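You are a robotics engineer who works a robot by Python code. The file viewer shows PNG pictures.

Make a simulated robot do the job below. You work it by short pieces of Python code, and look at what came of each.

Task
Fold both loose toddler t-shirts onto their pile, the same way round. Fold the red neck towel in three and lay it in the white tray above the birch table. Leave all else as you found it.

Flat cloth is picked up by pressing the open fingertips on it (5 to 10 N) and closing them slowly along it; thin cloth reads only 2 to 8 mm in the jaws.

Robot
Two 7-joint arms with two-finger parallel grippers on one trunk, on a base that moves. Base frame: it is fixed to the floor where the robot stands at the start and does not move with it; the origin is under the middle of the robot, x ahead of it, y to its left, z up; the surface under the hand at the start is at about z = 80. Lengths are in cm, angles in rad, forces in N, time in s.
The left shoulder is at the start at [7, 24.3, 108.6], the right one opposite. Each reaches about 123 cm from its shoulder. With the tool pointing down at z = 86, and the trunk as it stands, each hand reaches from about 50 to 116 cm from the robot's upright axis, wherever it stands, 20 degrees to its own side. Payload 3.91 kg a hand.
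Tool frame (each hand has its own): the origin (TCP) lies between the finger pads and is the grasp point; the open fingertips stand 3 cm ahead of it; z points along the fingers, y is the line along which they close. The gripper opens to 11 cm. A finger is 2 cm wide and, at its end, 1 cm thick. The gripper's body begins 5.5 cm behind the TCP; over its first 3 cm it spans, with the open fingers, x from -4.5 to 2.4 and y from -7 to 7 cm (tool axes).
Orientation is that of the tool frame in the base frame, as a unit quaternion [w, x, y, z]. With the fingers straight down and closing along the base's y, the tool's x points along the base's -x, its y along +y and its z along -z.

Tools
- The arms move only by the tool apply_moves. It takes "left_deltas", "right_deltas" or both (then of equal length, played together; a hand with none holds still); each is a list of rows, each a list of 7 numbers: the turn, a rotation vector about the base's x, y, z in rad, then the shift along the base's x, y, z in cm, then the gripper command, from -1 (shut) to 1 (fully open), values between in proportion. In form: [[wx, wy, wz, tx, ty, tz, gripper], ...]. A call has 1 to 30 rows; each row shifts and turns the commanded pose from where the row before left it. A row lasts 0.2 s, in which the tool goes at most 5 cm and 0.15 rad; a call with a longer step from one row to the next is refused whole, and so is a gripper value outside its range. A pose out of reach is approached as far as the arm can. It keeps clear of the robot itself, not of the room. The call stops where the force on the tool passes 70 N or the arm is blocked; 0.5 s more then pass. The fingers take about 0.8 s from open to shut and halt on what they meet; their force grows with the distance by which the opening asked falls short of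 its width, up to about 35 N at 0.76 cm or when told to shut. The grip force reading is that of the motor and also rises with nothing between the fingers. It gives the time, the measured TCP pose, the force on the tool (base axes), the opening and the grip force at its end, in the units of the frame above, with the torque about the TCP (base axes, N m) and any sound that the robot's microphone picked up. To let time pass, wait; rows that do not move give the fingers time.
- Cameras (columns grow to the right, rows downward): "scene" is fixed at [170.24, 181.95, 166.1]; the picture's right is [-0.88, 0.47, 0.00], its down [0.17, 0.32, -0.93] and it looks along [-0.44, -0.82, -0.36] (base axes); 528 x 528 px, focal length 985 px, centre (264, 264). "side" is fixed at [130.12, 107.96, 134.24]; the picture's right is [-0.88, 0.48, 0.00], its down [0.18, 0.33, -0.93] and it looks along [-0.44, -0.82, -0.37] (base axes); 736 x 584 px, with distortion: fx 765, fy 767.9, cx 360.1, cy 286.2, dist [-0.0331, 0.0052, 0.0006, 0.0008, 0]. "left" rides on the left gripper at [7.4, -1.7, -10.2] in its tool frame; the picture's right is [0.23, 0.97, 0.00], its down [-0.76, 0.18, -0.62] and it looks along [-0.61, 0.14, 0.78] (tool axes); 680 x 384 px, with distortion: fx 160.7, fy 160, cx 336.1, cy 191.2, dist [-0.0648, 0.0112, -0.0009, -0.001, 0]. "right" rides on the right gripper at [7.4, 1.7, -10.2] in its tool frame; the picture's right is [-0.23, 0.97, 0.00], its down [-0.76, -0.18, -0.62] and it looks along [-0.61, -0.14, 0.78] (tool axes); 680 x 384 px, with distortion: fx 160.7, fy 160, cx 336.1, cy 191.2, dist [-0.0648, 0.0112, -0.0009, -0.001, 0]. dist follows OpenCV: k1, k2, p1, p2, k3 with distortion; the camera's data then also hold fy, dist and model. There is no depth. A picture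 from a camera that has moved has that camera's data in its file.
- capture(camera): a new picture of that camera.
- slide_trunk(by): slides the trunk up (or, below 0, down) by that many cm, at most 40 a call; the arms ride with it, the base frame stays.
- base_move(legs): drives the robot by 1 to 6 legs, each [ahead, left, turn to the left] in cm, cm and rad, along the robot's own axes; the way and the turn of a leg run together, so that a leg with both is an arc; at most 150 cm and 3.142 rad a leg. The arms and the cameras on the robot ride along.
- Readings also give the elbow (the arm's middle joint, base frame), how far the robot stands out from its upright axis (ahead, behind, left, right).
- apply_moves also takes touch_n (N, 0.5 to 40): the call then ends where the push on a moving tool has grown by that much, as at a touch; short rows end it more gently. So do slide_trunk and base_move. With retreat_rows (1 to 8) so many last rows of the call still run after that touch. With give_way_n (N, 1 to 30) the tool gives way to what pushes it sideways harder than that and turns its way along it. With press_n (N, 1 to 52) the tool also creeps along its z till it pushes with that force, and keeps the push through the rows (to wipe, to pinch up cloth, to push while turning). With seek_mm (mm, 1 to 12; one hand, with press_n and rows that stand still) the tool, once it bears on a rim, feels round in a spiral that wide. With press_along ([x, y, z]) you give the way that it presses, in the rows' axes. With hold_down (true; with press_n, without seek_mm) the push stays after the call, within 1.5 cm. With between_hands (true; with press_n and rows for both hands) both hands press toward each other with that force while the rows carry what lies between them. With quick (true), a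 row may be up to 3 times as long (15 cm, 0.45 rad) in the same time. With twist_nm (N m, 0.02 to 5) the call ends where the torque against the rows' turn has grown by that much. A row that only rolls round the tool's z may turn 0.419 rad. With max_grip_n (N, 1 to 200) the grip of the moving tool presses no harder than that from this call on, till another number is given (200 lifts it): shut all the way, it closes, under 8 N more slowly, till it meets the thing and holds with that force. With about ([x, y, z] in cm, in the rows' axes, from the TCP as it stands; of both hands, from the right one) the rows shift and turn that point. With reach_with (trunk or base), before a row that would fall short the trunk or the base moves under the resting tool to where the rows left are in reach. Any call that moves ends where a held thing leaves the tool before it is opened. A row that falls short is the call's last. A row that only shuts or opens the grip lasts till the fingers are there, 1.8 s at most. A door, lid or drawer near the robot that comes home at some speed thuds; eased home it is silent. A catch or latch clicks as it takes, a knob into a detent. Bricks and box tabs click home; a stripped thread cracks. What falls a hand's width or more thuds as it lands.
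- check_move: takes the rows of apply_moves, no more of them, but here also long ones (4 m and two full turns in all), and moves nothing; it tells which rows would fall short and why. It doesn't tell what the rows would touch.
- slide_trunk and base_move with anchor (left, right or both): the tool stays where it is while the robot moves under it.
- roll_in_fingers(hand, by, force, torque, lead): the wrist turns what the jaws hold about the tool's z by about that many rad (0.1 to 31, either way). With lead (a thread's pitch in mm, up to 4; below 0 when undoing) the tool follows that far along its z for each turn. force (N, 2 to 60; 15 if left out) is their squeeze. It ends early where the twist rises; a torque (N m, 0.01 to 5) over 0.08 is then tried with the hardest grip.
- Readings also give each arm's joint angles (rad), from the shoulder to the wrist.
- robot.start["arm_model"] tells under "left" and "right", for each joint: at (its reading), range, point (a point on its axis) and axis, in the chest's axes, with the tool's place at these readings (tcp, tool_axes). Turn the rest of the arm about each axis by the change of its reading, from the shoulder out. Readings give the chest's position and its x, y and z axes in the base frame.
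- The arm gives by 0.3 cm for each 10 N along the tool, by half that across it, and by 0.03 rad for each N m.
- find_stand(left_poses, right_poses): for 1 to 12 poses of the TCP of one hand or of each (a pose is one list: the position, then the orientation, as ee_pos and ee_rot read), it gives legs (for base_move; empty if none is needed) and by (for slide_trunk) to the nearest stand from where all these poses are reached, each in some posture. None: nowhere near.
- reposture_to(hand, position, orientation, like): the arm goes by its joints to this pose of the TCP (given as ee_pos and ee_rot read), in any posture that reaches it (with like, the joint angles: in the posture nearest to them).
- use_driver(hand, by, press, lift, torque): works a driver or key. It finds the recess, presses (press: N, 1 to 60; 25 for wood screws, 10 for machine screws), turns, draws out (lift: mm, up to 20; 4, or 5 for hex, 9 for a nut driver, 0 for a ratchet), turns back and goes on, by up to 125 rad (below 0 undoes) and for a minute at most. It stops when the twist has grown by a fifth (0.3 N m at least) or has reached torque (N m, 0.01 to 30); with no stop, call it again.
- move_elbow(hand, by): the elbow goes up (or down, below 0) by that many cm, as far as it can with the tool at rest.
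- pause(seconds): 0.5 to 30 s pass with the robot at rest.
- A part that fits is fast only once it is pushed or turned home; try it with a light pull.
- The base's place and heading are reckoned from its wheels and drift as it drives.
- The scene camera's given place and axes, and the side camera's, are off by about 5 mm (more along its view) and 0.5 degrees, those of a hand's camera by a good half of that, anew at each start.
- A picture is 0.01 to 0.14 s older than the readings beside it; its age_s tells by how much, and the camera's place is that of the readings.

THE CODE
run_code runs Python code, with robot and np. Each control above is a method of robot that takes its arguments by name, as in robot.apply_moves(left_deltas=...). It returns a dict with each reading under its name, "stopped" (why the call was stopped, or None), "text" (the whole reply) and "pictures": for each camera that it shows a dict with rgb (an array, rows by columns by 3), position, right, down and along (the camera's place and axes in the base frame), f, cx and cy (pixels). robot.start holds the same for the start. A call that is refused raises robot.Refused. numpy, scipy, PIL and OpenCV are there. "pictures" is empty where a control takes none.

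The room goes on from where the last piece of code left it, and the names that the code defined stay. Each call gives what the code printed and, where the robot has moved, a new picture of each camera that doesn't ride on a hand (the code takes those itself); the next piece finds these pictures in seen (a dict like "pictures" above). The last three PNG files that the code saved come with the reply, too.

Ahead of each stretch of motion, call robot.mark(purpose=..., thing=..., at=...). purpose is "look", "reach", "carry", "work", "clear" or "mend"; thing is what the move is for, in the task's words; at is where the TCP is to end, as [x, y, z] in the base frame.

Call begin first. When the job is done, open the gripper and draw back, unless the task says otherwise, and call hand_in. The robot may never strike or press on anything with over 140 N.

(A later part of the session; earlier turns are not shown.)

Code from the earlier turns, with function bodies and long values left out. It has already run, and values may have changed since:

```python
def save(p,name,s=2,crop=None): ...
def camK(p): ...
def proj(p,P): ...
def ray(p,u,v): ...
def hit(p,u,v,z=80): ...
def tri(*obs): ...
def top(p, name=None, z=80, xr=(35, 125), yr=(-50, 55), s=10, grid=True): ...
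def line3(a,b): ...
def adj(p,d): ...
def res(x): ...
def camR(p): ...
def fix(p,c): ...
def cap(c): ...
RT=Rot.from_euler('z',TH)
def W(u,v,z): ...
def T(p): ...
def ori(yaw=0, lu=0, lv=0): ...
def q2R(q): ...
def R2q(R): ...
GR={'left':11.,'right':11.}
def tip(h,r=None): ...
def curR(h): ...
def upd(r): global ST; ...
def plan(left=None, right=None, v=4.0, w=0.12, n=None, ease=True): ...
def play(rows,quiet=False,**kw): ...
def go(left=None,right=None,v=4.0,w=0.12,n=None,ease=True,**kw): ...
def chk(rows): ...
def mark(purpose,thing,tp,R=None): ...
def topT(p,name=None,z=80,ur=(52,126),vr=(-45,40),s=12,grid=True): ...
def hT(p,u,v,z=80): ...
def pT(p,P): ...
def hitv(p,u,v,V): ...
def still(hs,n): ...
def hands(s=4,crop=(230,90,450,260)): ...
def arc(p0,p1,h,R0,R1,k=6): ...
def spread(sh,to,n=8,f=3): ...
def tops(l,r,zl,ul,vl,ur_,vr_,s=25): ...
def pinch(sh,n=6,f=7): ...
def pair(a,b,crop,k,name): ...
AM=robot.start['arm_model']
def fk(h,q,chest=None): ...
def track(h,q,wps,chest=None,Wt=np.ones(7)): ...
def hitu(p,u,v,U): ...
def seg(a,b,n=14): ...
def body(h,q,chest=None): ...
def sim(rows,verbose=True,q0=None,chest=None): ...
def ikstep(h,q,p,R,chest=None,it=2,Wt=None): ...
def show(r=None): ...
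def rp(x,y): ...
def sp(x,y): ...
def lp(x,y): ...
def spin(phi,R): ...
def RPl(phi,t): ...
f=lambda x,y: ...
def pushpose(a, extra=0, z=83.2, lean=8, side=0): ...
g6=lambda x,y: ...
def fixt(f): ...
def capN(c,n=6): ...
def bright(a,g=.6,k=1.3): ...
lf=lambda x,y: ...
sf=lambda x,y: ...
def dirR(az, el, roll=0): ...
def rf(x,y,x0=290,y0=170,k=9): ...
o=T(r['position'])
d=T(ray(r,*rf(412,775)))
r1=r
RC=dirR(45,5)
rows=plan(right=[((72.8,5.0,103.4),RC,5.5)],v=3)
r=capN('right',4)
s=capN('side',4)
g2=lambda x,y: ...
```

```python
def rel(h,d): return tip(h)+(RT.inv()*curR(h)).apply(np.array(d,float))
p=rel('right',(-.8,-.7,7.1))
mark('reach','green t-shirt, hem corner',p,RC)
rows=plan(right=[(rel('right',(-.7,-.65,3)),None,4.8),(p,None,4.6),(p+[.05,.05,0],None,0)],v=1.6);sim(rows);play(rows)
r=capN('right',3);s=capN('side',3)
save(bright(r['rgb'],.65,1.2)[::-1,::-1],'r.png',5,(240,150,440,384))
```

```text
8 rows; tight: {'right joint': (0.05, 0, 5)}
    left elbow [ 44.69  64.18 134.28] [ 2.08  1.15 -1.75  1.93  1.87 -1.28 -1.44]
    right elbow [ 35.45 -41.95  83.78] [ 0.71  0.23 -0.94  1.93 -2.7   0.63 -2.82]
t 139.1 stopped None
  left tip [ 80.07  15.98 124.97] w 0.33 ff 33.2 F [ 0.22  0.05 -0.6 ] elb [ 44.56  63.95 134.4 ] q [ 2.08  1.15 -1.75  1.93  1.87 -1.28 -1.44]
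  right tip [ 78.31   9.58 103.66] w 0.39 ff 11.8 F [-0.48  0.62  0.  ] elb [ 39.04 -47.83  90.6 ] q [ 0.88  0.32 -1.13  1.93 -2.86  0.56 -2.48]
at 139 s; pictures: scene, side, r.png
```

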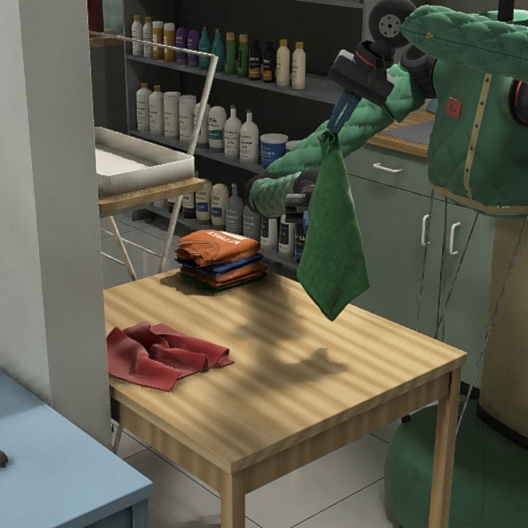

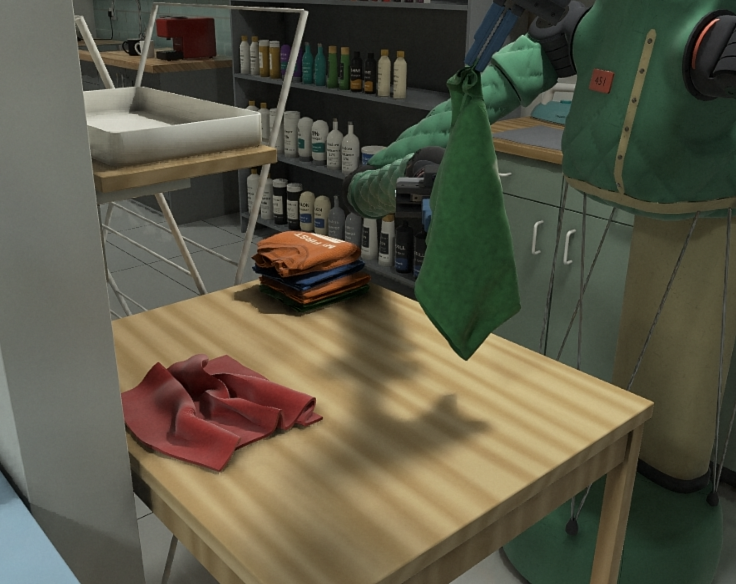

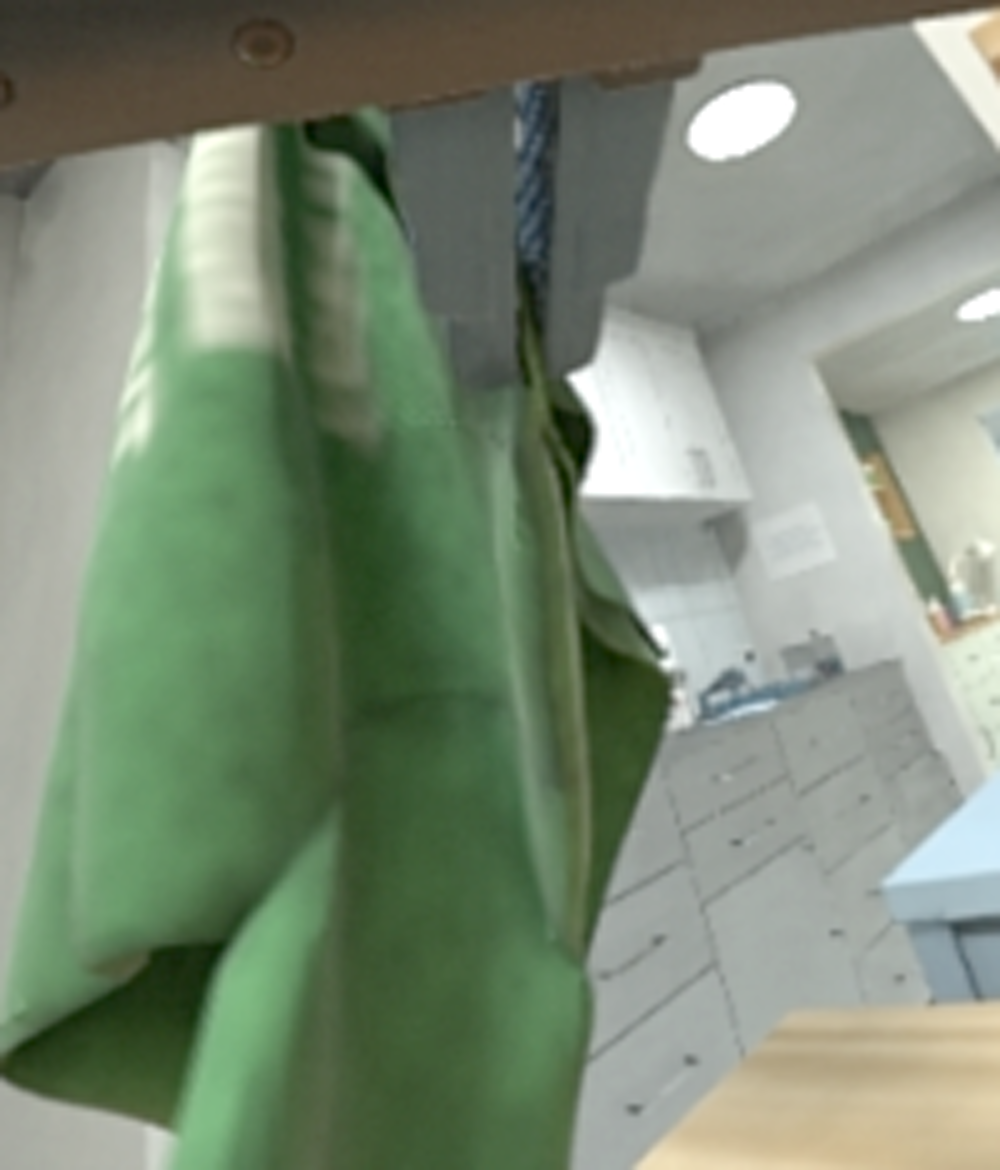

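```python
for yl in(-90,-180):
    A=[((83,20,126),ori((yl-140)/2,-10,15),None),((85,26,126.5),ori(yl,-8,5),None)]
    B=[((72,14,111),dirR(65,30),None),((63.2,26,120),ori(0,0,-38),None)]
    rows=plan(left=A,right=B,w=.11);sim(rows);chk(rows)
```

```text
19 rows; tight: {'right joint': (0.13, 0, 5), 'right rack': (2.2, 12, 'upper')}
    left elbow [ 45.92  61.99 138.04] [ 2.18  1.08 -1.87  1.72  1.83 -1.61 -0.73]
    right elbow [ 55.2  -33.53 119.57] [ 1.49  0.   -1.2   1.74 -1.55  1.29 -1.65]
19 rows: every row is in reach
19 rows; tight: {'right joint': (0.13, 0, 5), 'right rack': (2.2, 12, 'upper')}
    left elbow [ 46.43  62.21 136.25] [ 2.11  1.09 -1.77  1.72  1.8  -1.64 -2.3 ]
    right elbow [ 55.2  -33.53 119.57] [ 1.49  0.   -1.2   1.74 -1.55  1.29 -1.65]
19 rows: every row is in reach
at 139 s; pictures: scene, side
```

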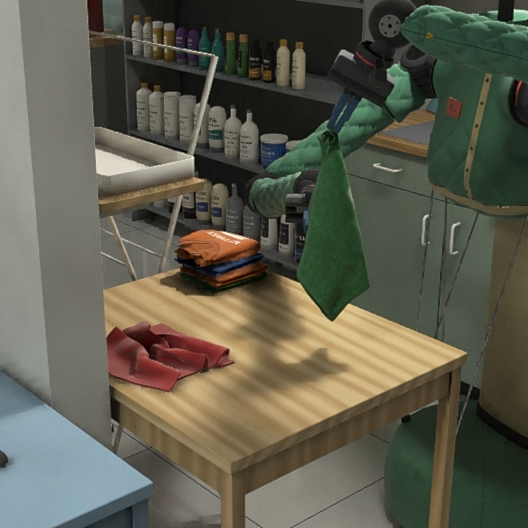

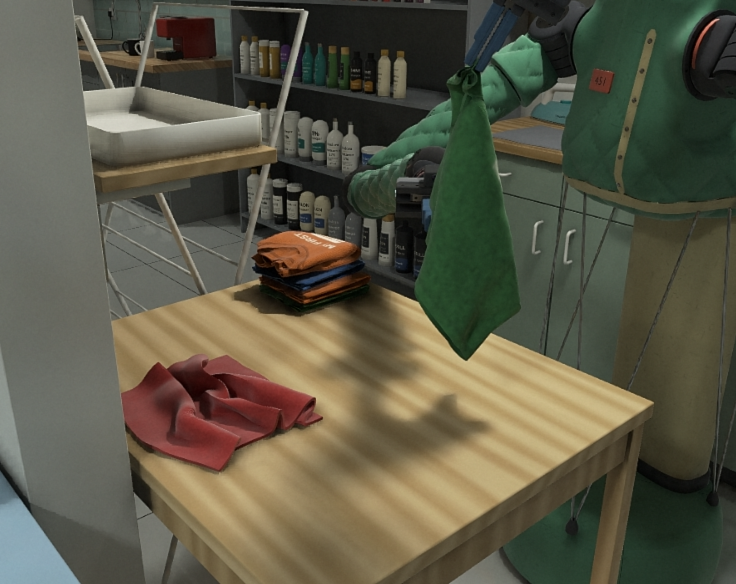

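```python
A=[((83,27,122),ori(-165,-10,18),None),((84.5,37,117.5),ori(-190,-6,14),None),((85,44,114),ori(-208,-4,12),None)]
B=[((72,22,104.5),dirR(62,15),None),((65.5,34,106.5),dirR(80,30),None),((63.2,44,107.5),ori(0,0,-48),None)]
rows=plan(left=A,right=B,w=.11,v=3.2);sim(rows);chk(rows)
```

```text
24 rows; tight: {'left joint': (0.0, 20, 7), 'right joint': (0.09, 0, 5), 'right rack': (4.56, 8, 'upper')}
    left elbow [ 40.87  67.95 115.83] [ 1.06  1.26 -0.66  1.65  1.6  -1.82 -3.  ]
    right elbow [ 55.58 -21.61 117.13] [ 1.46 -0.21 -1.46  1.53 -1.63  0.86 -1.66]
24 rows: every row is in reach
at 139 s; pictures: scene, side
```

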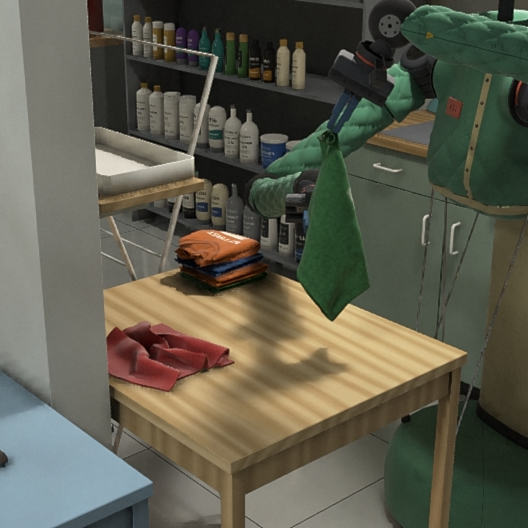

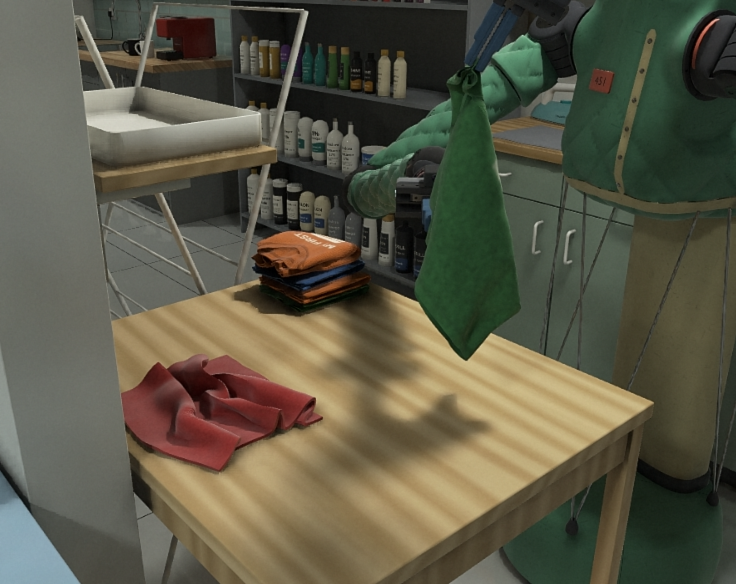

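```python
def ikstep(h,q,p,R,chest=None,it=2,Wt=None):
    rg=np.array(AM[h]['range']);mg=np.array([.02,.02,.02,-1,.02,.13,.02]);lo=rg[:,0]+mg;hi=rg[:,1]-mg
    for _ in range(it):
        tc,Rc,pts,ax=fk(h,q,chest);e=np.r_[(p-tc)/100,(R*Rc.inv()).as_rotvec()]
        J=np.r_[np.cross(ax,(tc-pts)/100).T,ax.T]
        Ji=J.T@np.linalg.inv(J@J.T+1e-5*np.eye(6));q=q+Ji@e
        n=np.linalg.svd(J)[2][-1];ex=np.clip(q,lo,hi)-q;m=ex!=0
        if m.any(): q=q+n*np.clip((n[m]@ex[m])/(n[m]@n[m]+.01),-.1,.1)
        q=np.clip(q,rg[:,0],rg[:,1])
    return q
A=[((83,27,122),ori(-162,-10,18),None),((84.5,37,117.5),ori(-182,-6,14),None),((85,44,114),ori(-197,-4,12),None)]
B=[((73,23,103.5),dirR(57,10),None),((66,35,105.5),dirR(76,26),None),((63.2,44,107.5),ori(0,0,-48),None)]
rows=plan(left=A,right=B,w=.11,v=3.2);sim(rows);chk(rows)
```

```text
24 rows; tight: {'left joint': (0.09, 23, 7), 'right joint': (0.02, 0, 5), 'right rack': (6.87, 9, 'upper')}
    left elbow [ 37.79  69.93 127.82] [ 1.98  1.35 -1.8   1.65  1.82 -1.56 -2.91]
    right elbow [ 53.91 -19.65 108.86] [ 1.28 -0.24 -1.31  1.53 -1.79  1.05 -1.69]
24 rows: every row is in reach
at 139 s; pictures: scene, side
```

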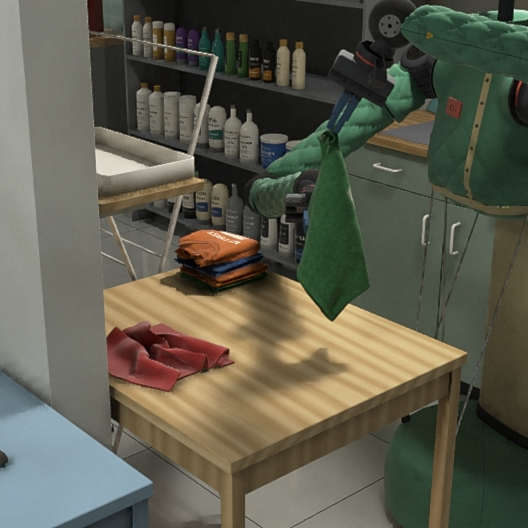

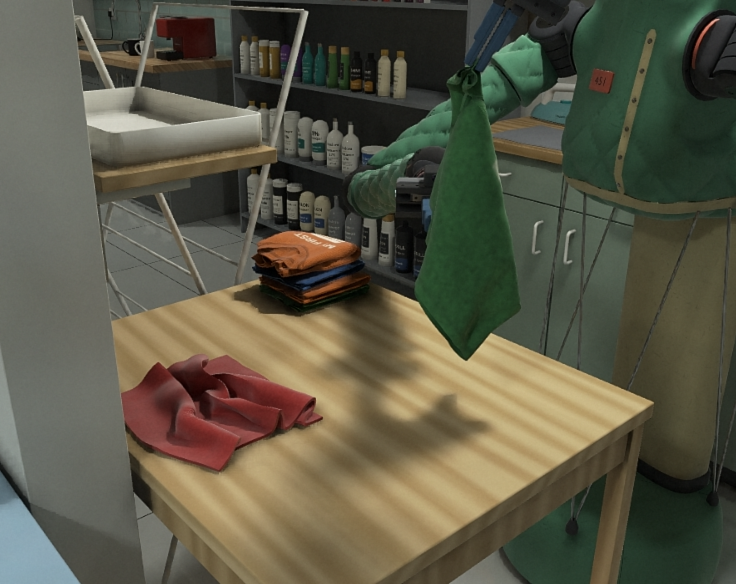

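```python
mark('carry','green t-shirt, spread it',(85,44,114),ori(-197,-4,12))
play(rows);upd(robot.pause(seconds=1))
s=capN('side',4);save(bright(s['rgb'],.65,1.15),'s.png',3,(436,84,736,584))
r=capN('right',3);save(bright(r['rgb'],.7,1.1),'r.png',2)
l=capN('left',3);save(bright(l['rgb'],.7,1.1),'l.png',2)
```

```text
t 144.5 stopped None
  left tip [ 84.99  43.99 113.99] w 0.33 ff 33.1 F [-0.12 -0.08 -0.6 ] elb [ 37.62  69.59 128.2 ] q [ 2.    1.35 -1.82  1.66  1.82 -1.55 -2.9 ]
  right tip [ 63.2   43.91 107.47] w 0.36 ff 10.6 F [-0.38  0.6   0.1 ] elb [ 54.83 -21.53 112.9 ] q [ 1.37 -0.22 -1.38  1.54 -1.72  0.95 -1.66]
at 146 s; pictures: scene, side, s.png, r.png, l.png
```

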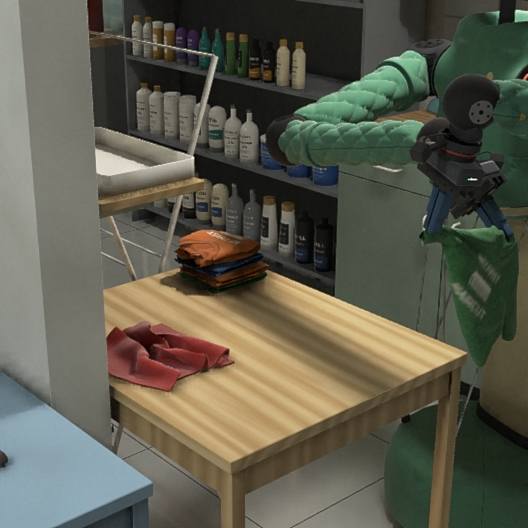

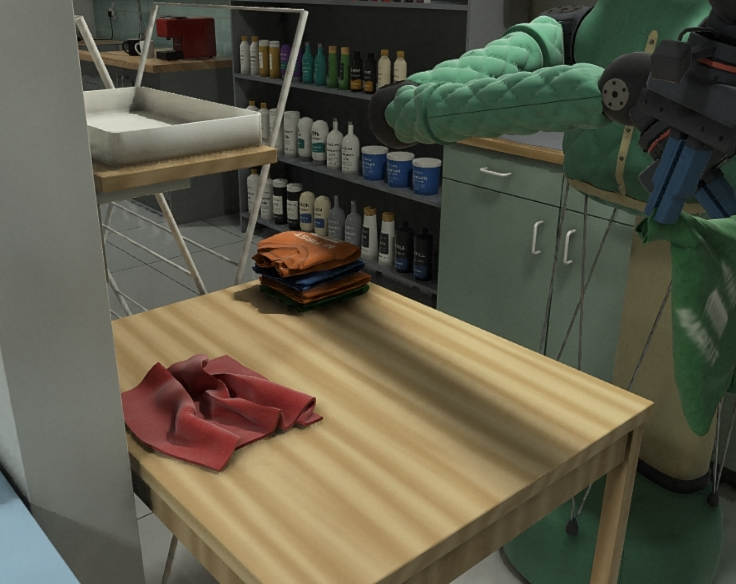

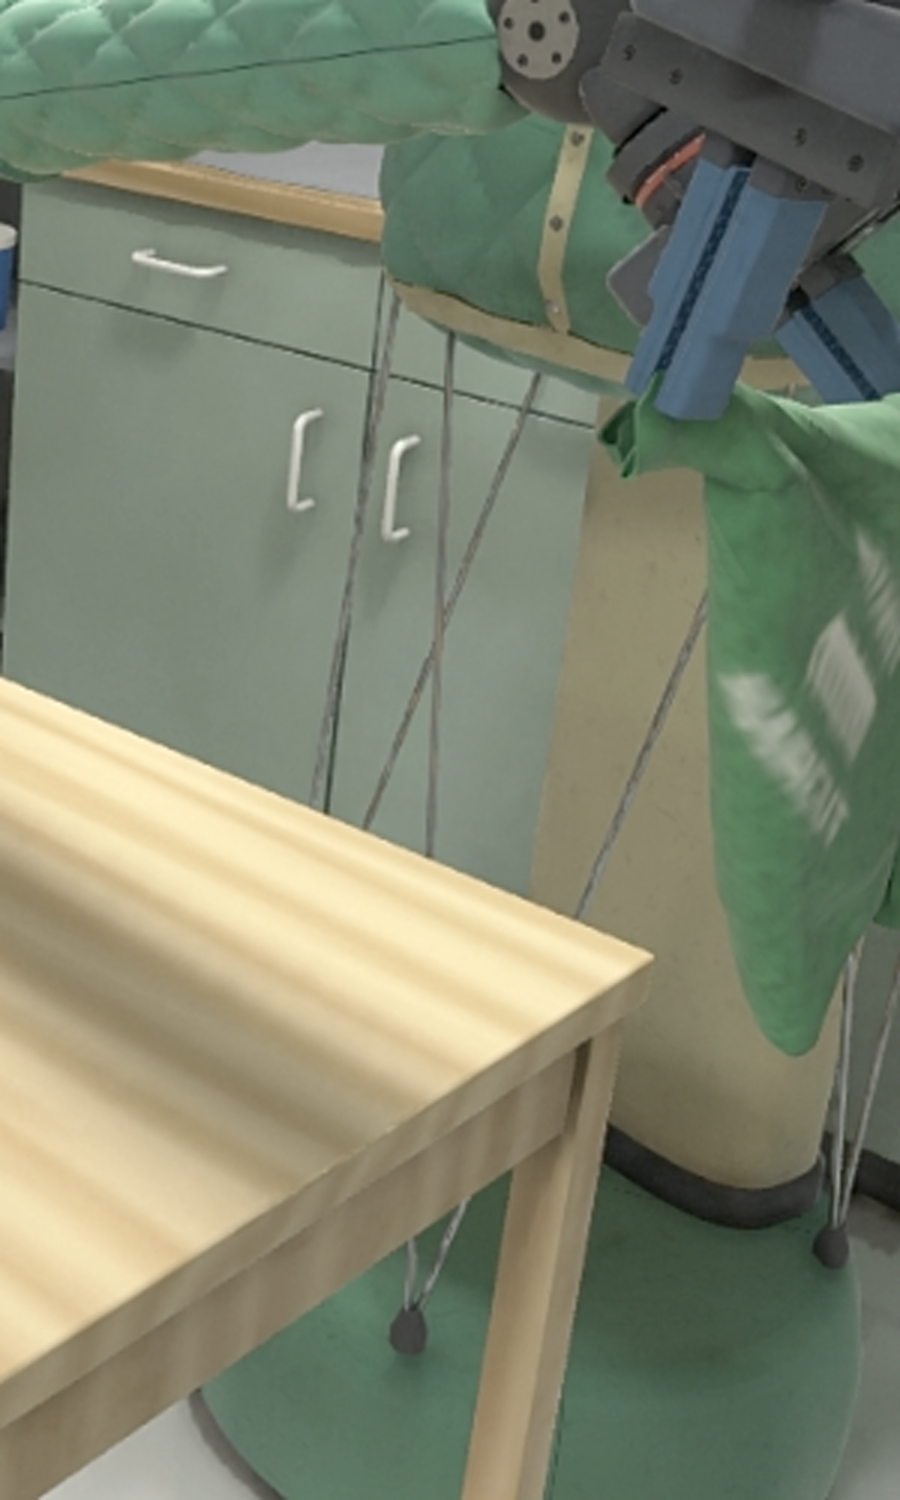

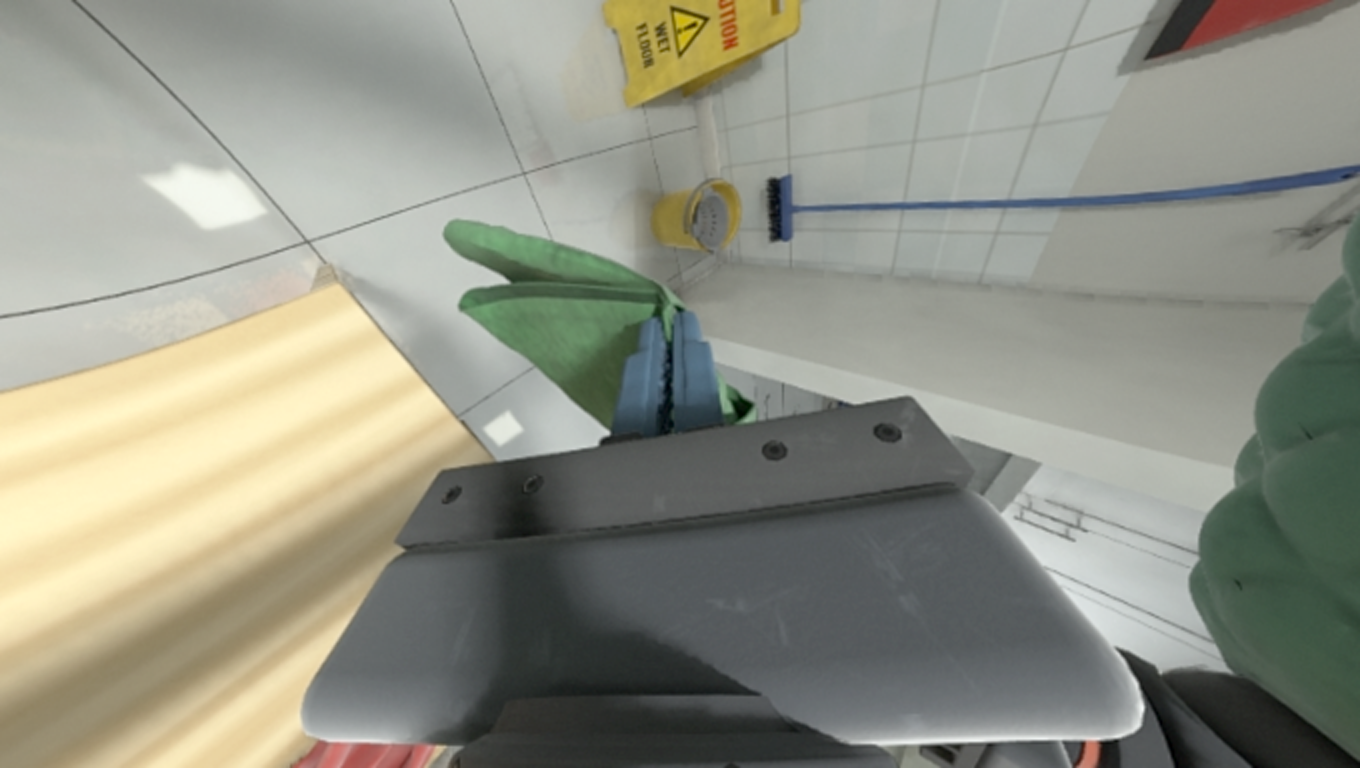

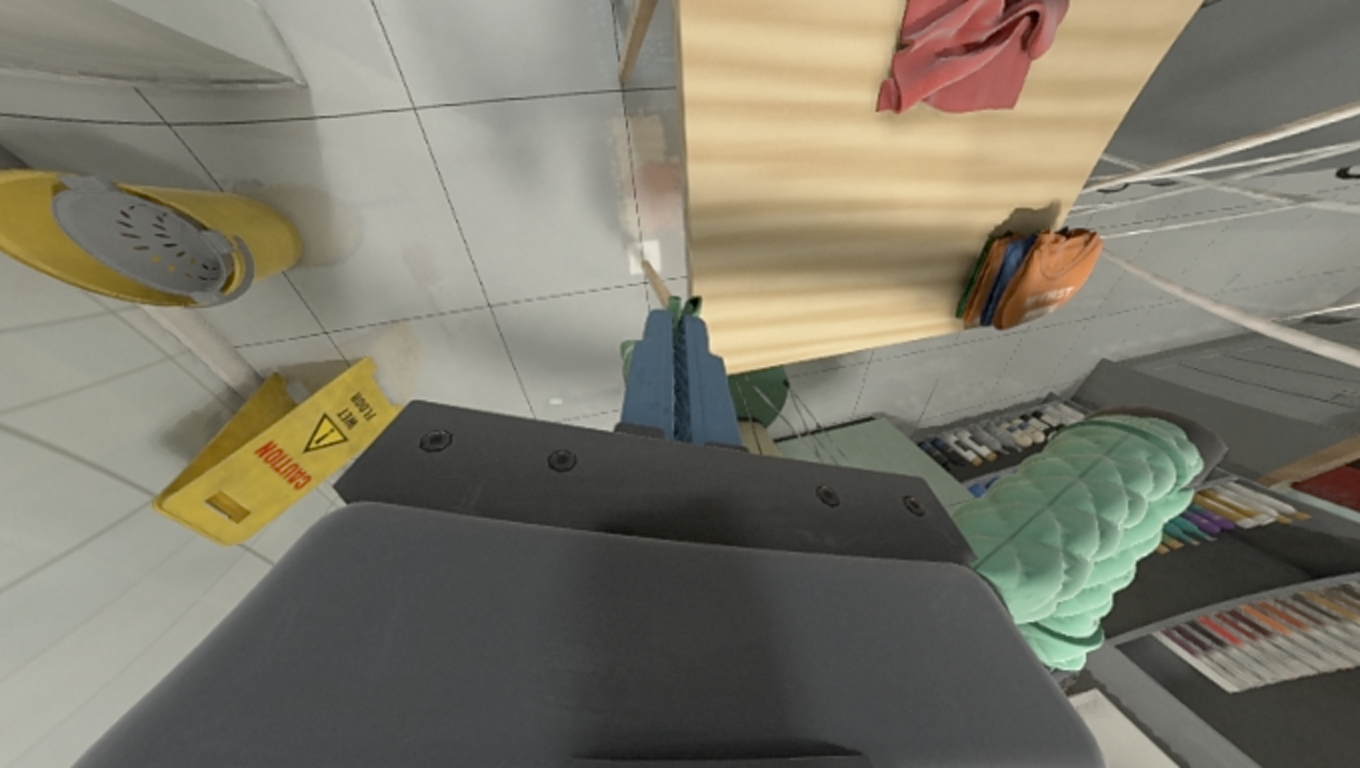

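```python
import inspect
show()
s=cap('side'); c=cap('scene')
save(s,'side.png',2)
save(c,'scene.png',2)
hands(1.4)
```

```text
t 145.6 stopped None
  left tip [ 85.    44.   113.98] w 0.33 ff 33.8 F [ 0.   0.  -0.6] elb [ 37.62  69.59 128.2 ] q [ 2.    1.34 -1.82  1.66  1.82 -1.55 -2.9 ]
  right tip [ 63.21  43.93 107.48] w 0.36 ff 11.2 F [-0.3   0.48  0.1 ] elb [ 54.83 -21.53 112.9 ] q [ 1.37 -0.22 -1.38  1.54 -1.72  0.95 -1.66]
at 146 s; pictures: side.png, scene.png, h.png
```

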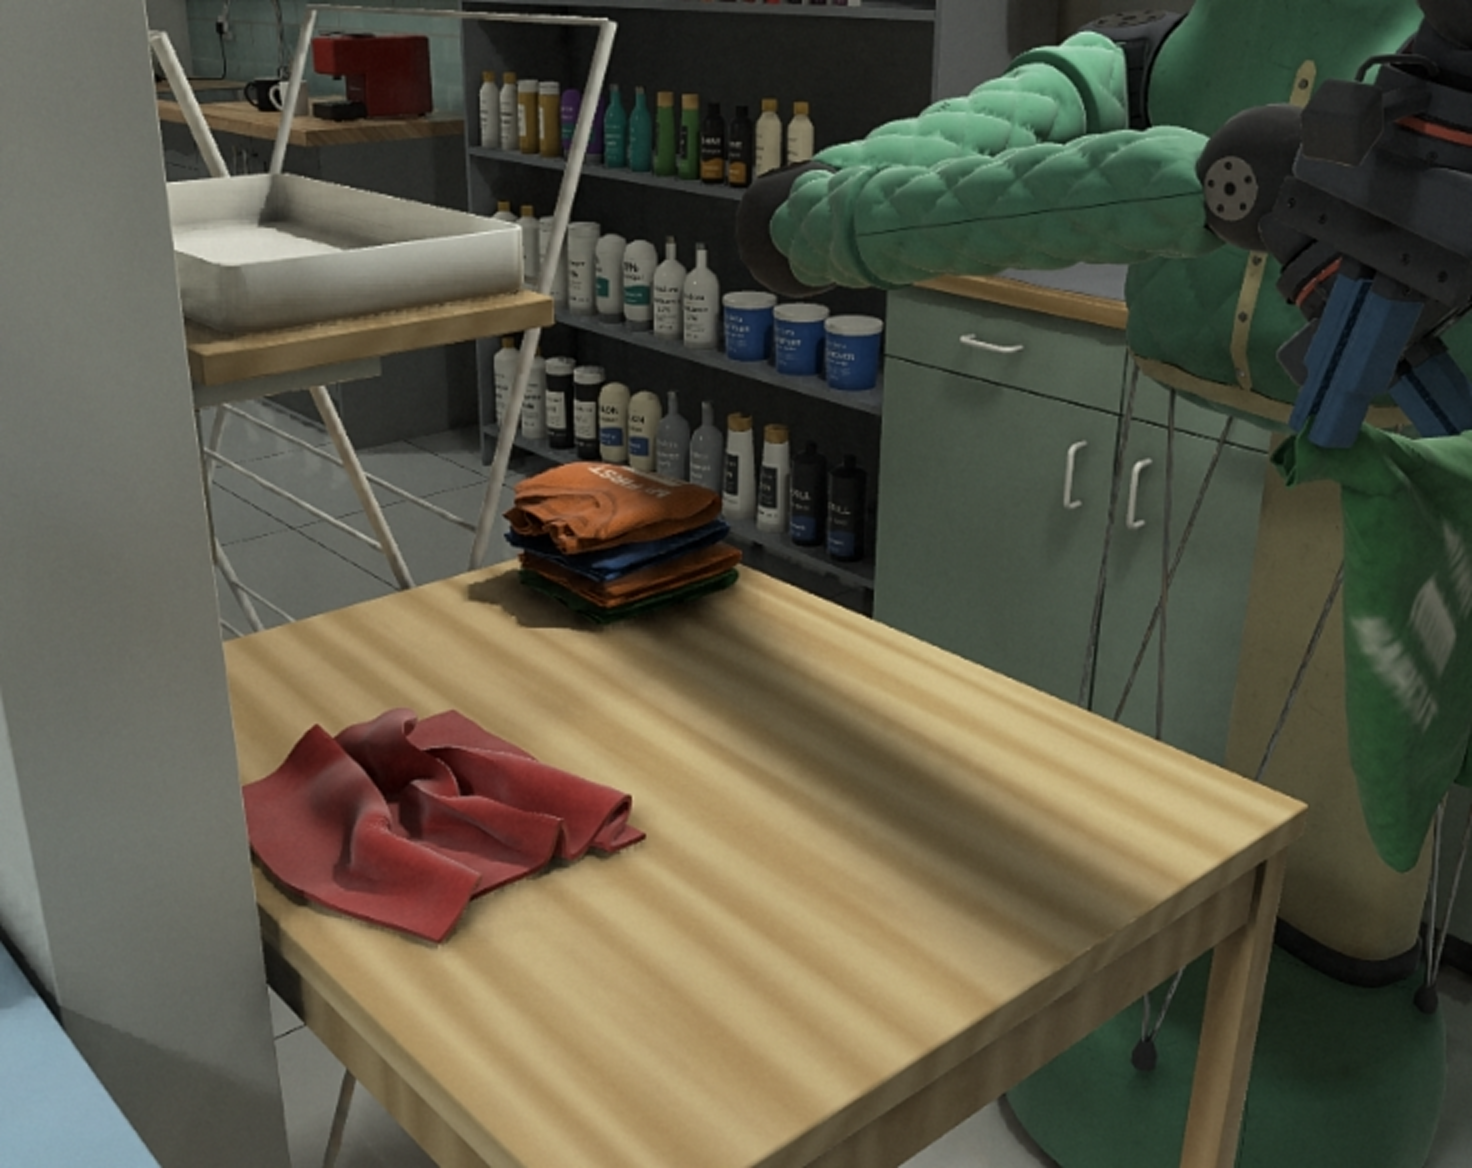

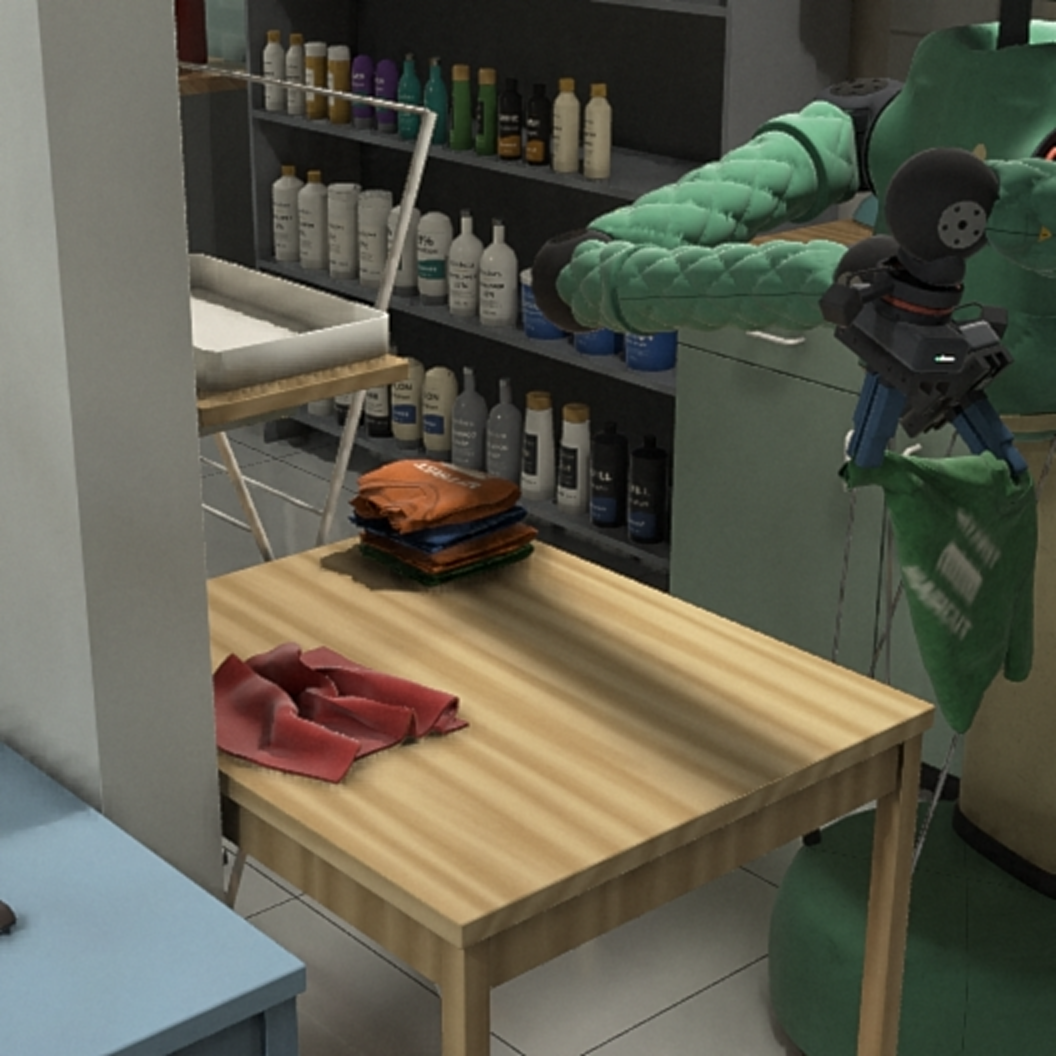

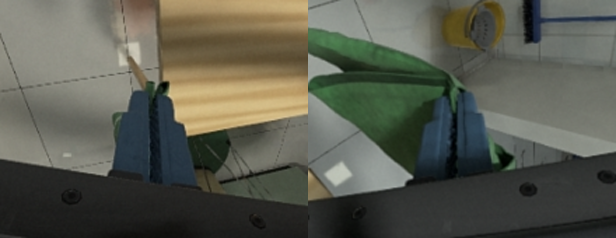

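```python
s=capN('side',6); c=capN('scene',8)
save(bright(c['rgb'],0.7,1.2) if True else c,'c2.png',8,(400,190,528,390))
save(bright(s['rgb'],0.7,1.2),'s2.png',6,(600,170,736,450))
r=capN('right',6); l=capN('left',6)
a=np.concatenate([bright(r['rgb'],0.7,1.1),bright(l['rgb'],0.7,1.1)],0)
save(a,'h.png',2.5)
```

```text
at 146 s; pictures: c2.png, s2.png, h.png
```

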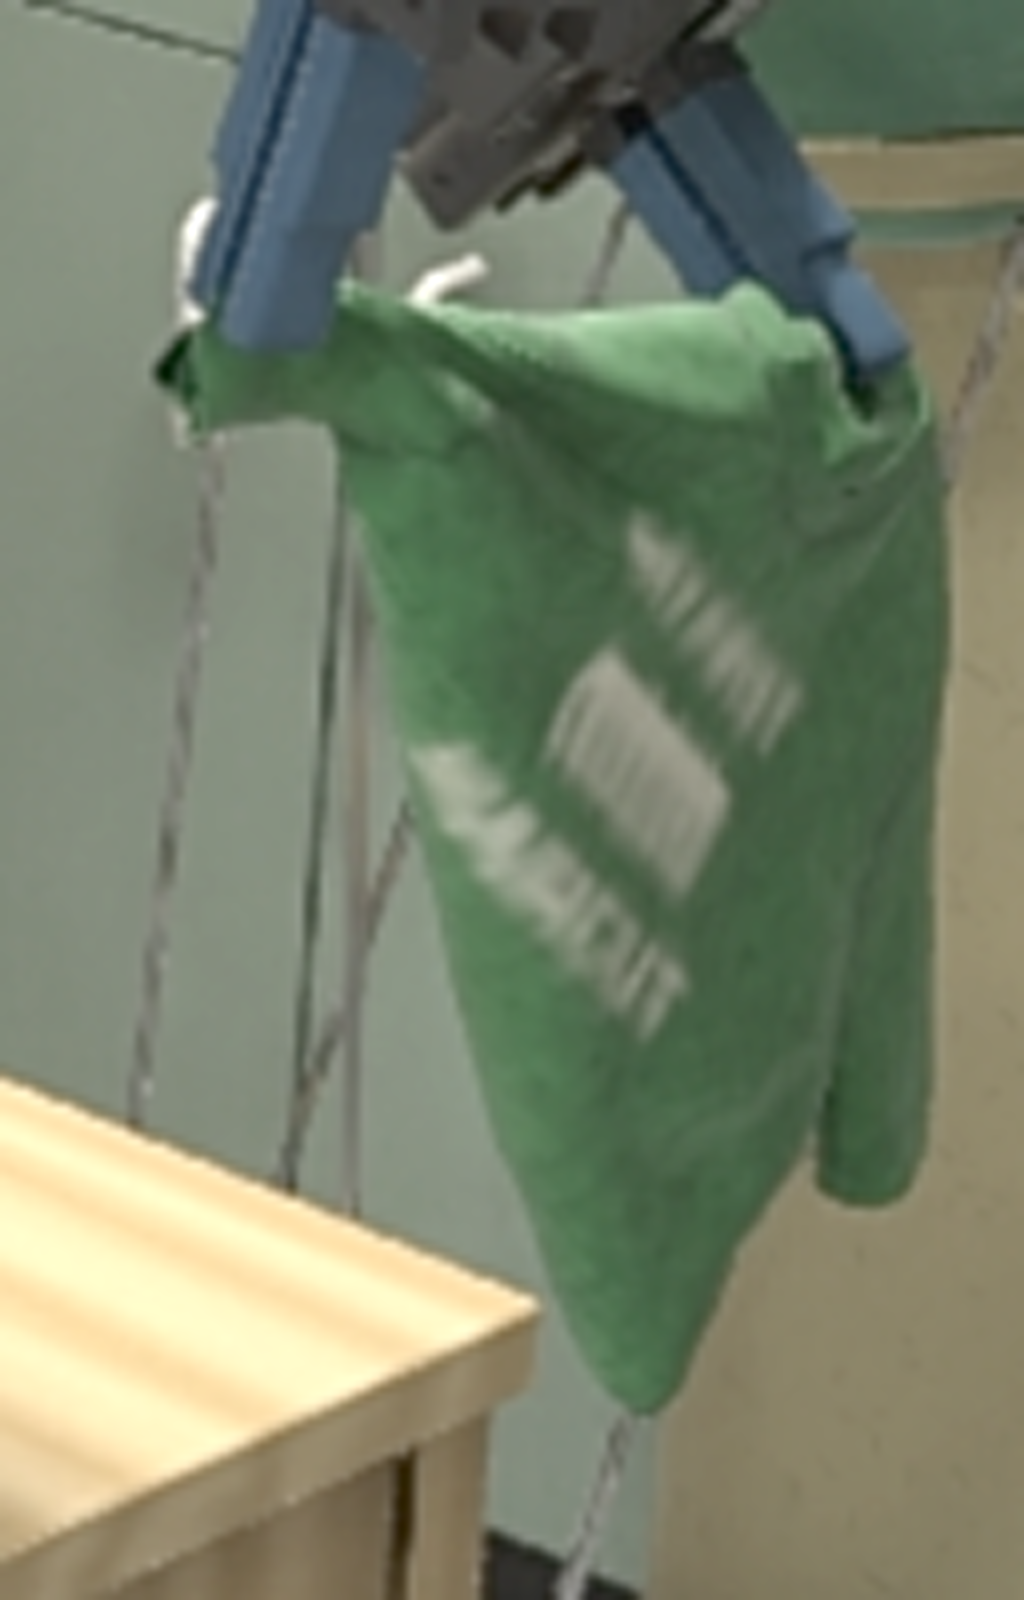

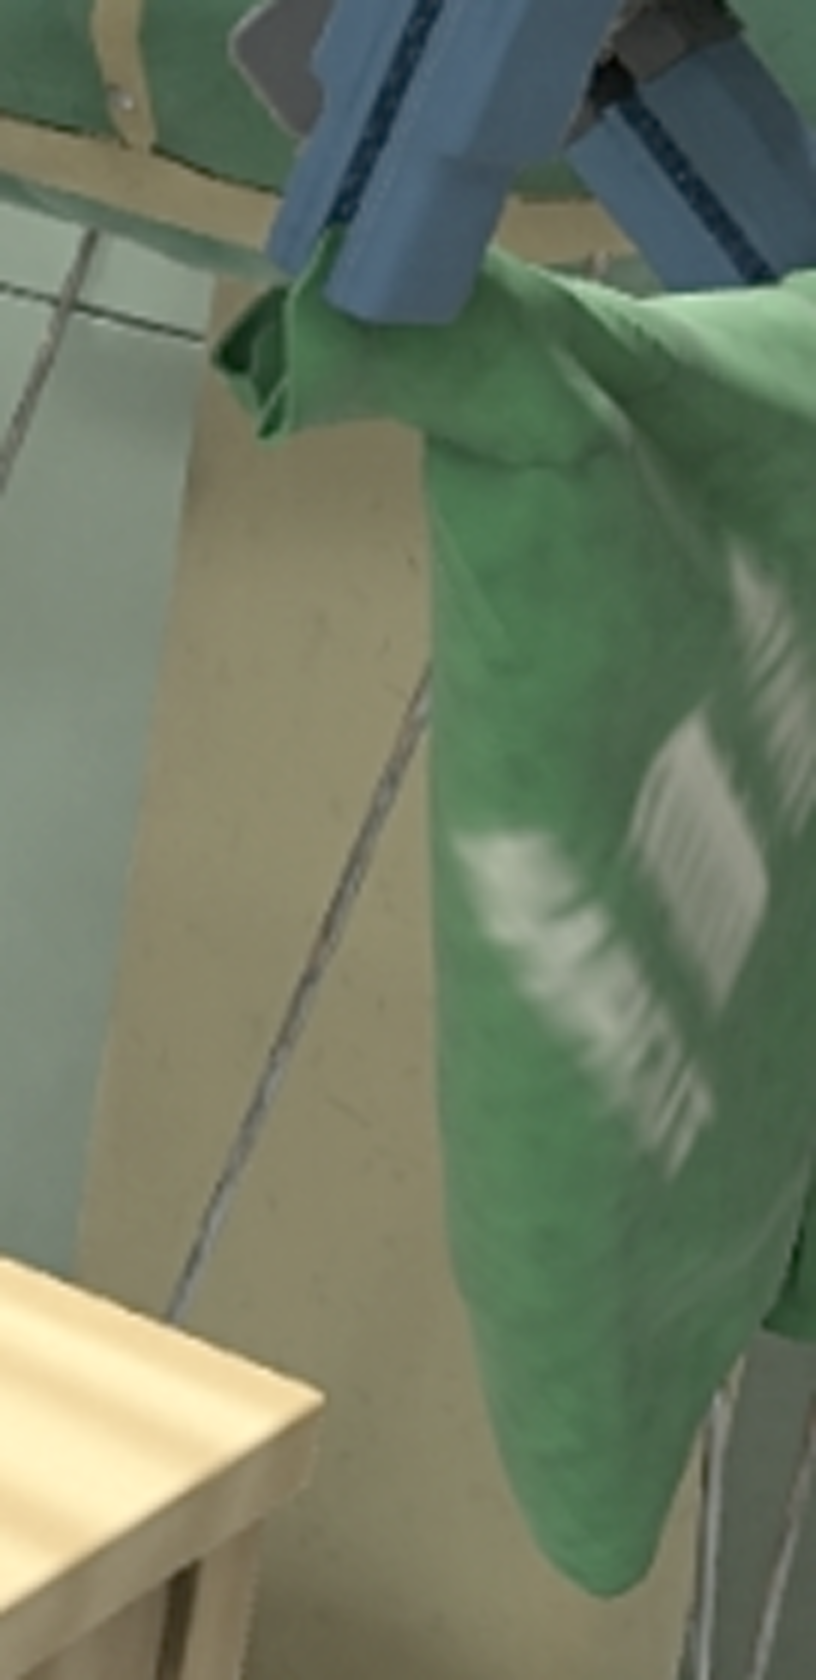

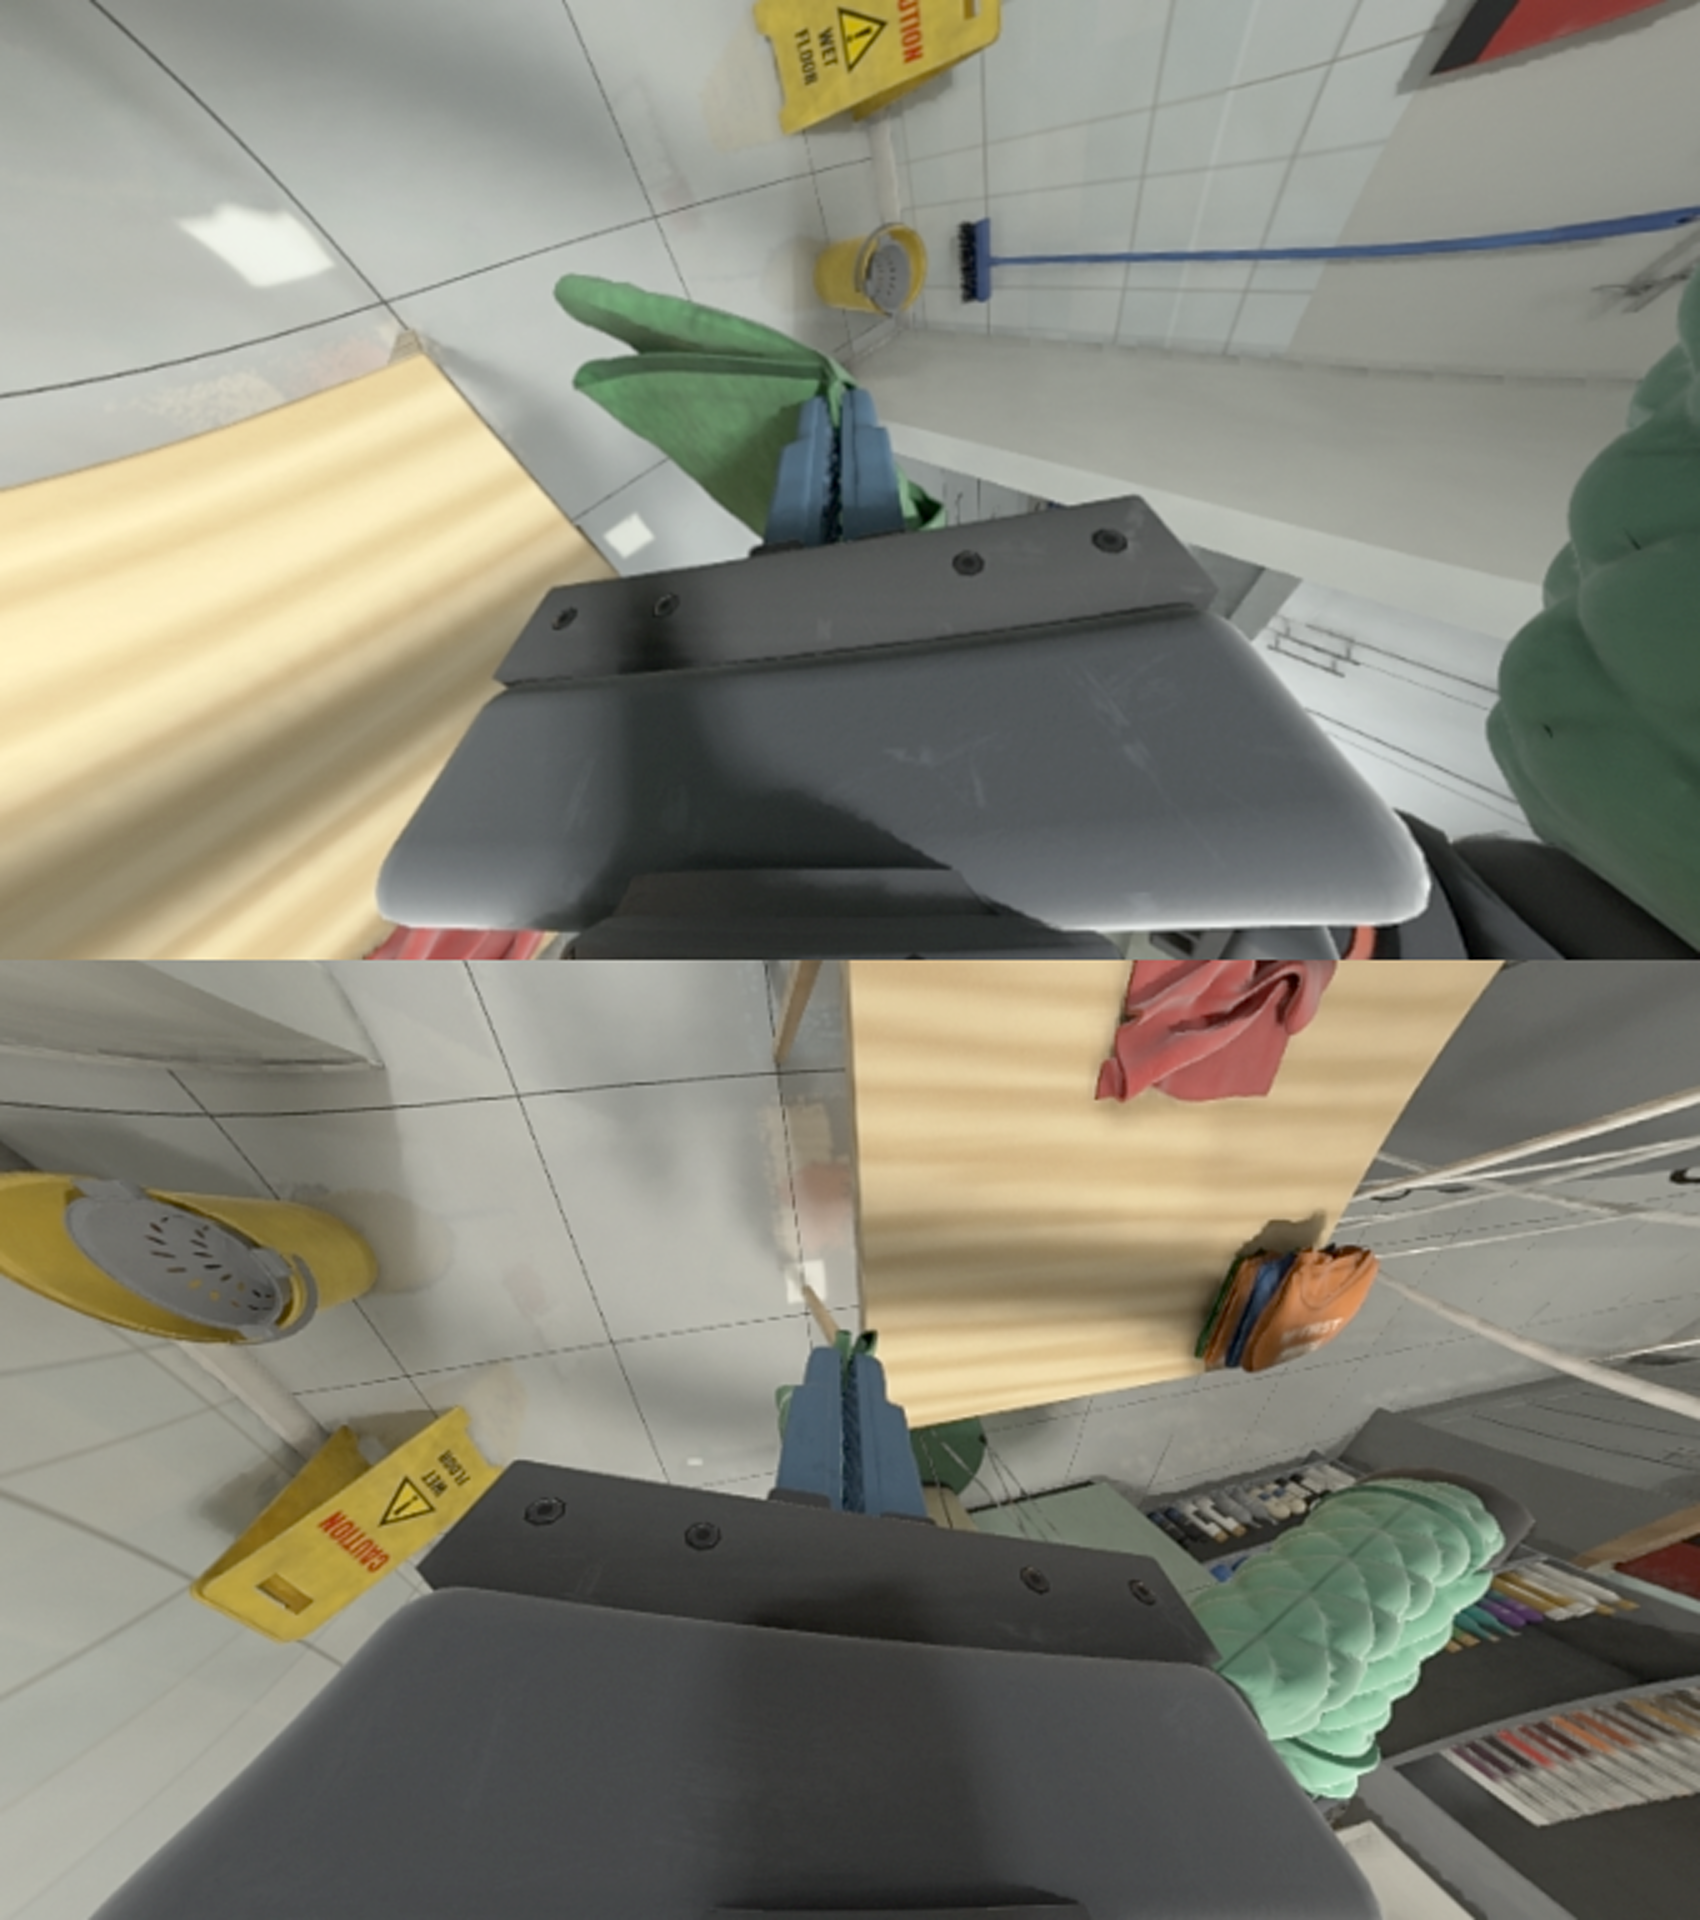

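```python
print(GR)
for nm,(a,b) in {'bottom':(480,366.3),'lobe2':(510,340)}.items():
    for nm2,(x,y) in {'near':(230,152),'far':(224,116)}.items():
        res=tri((c,a,b),(r,x,y))
        print(nm,nm2,res if not isinstance(res,tuple) else (T(res[0]),res[1:]))
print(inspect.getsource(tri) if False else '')
save(bright(r['rgb'],0.6,1.3),'r2.png',9,(205,95,400,225))
print(tip('left'),tip('right'))
print(pT(c,tip('right')),pT(s,tip('right')),pT(r,tip('left')))
```

```text
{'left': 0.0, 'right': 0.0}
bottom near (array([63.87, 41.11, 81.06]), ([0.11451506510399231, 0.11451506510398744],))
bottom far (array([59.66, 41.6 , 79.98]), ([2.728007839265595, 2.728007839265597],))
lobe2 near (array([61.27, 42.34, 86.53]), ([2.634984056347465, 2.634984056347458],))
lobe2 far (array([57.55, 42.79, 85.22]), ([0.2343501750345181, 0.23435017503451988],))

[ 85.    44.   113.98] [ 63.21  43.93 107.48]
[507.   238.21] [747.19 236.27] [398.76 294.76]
at 146 s; pictures: r2.png
```

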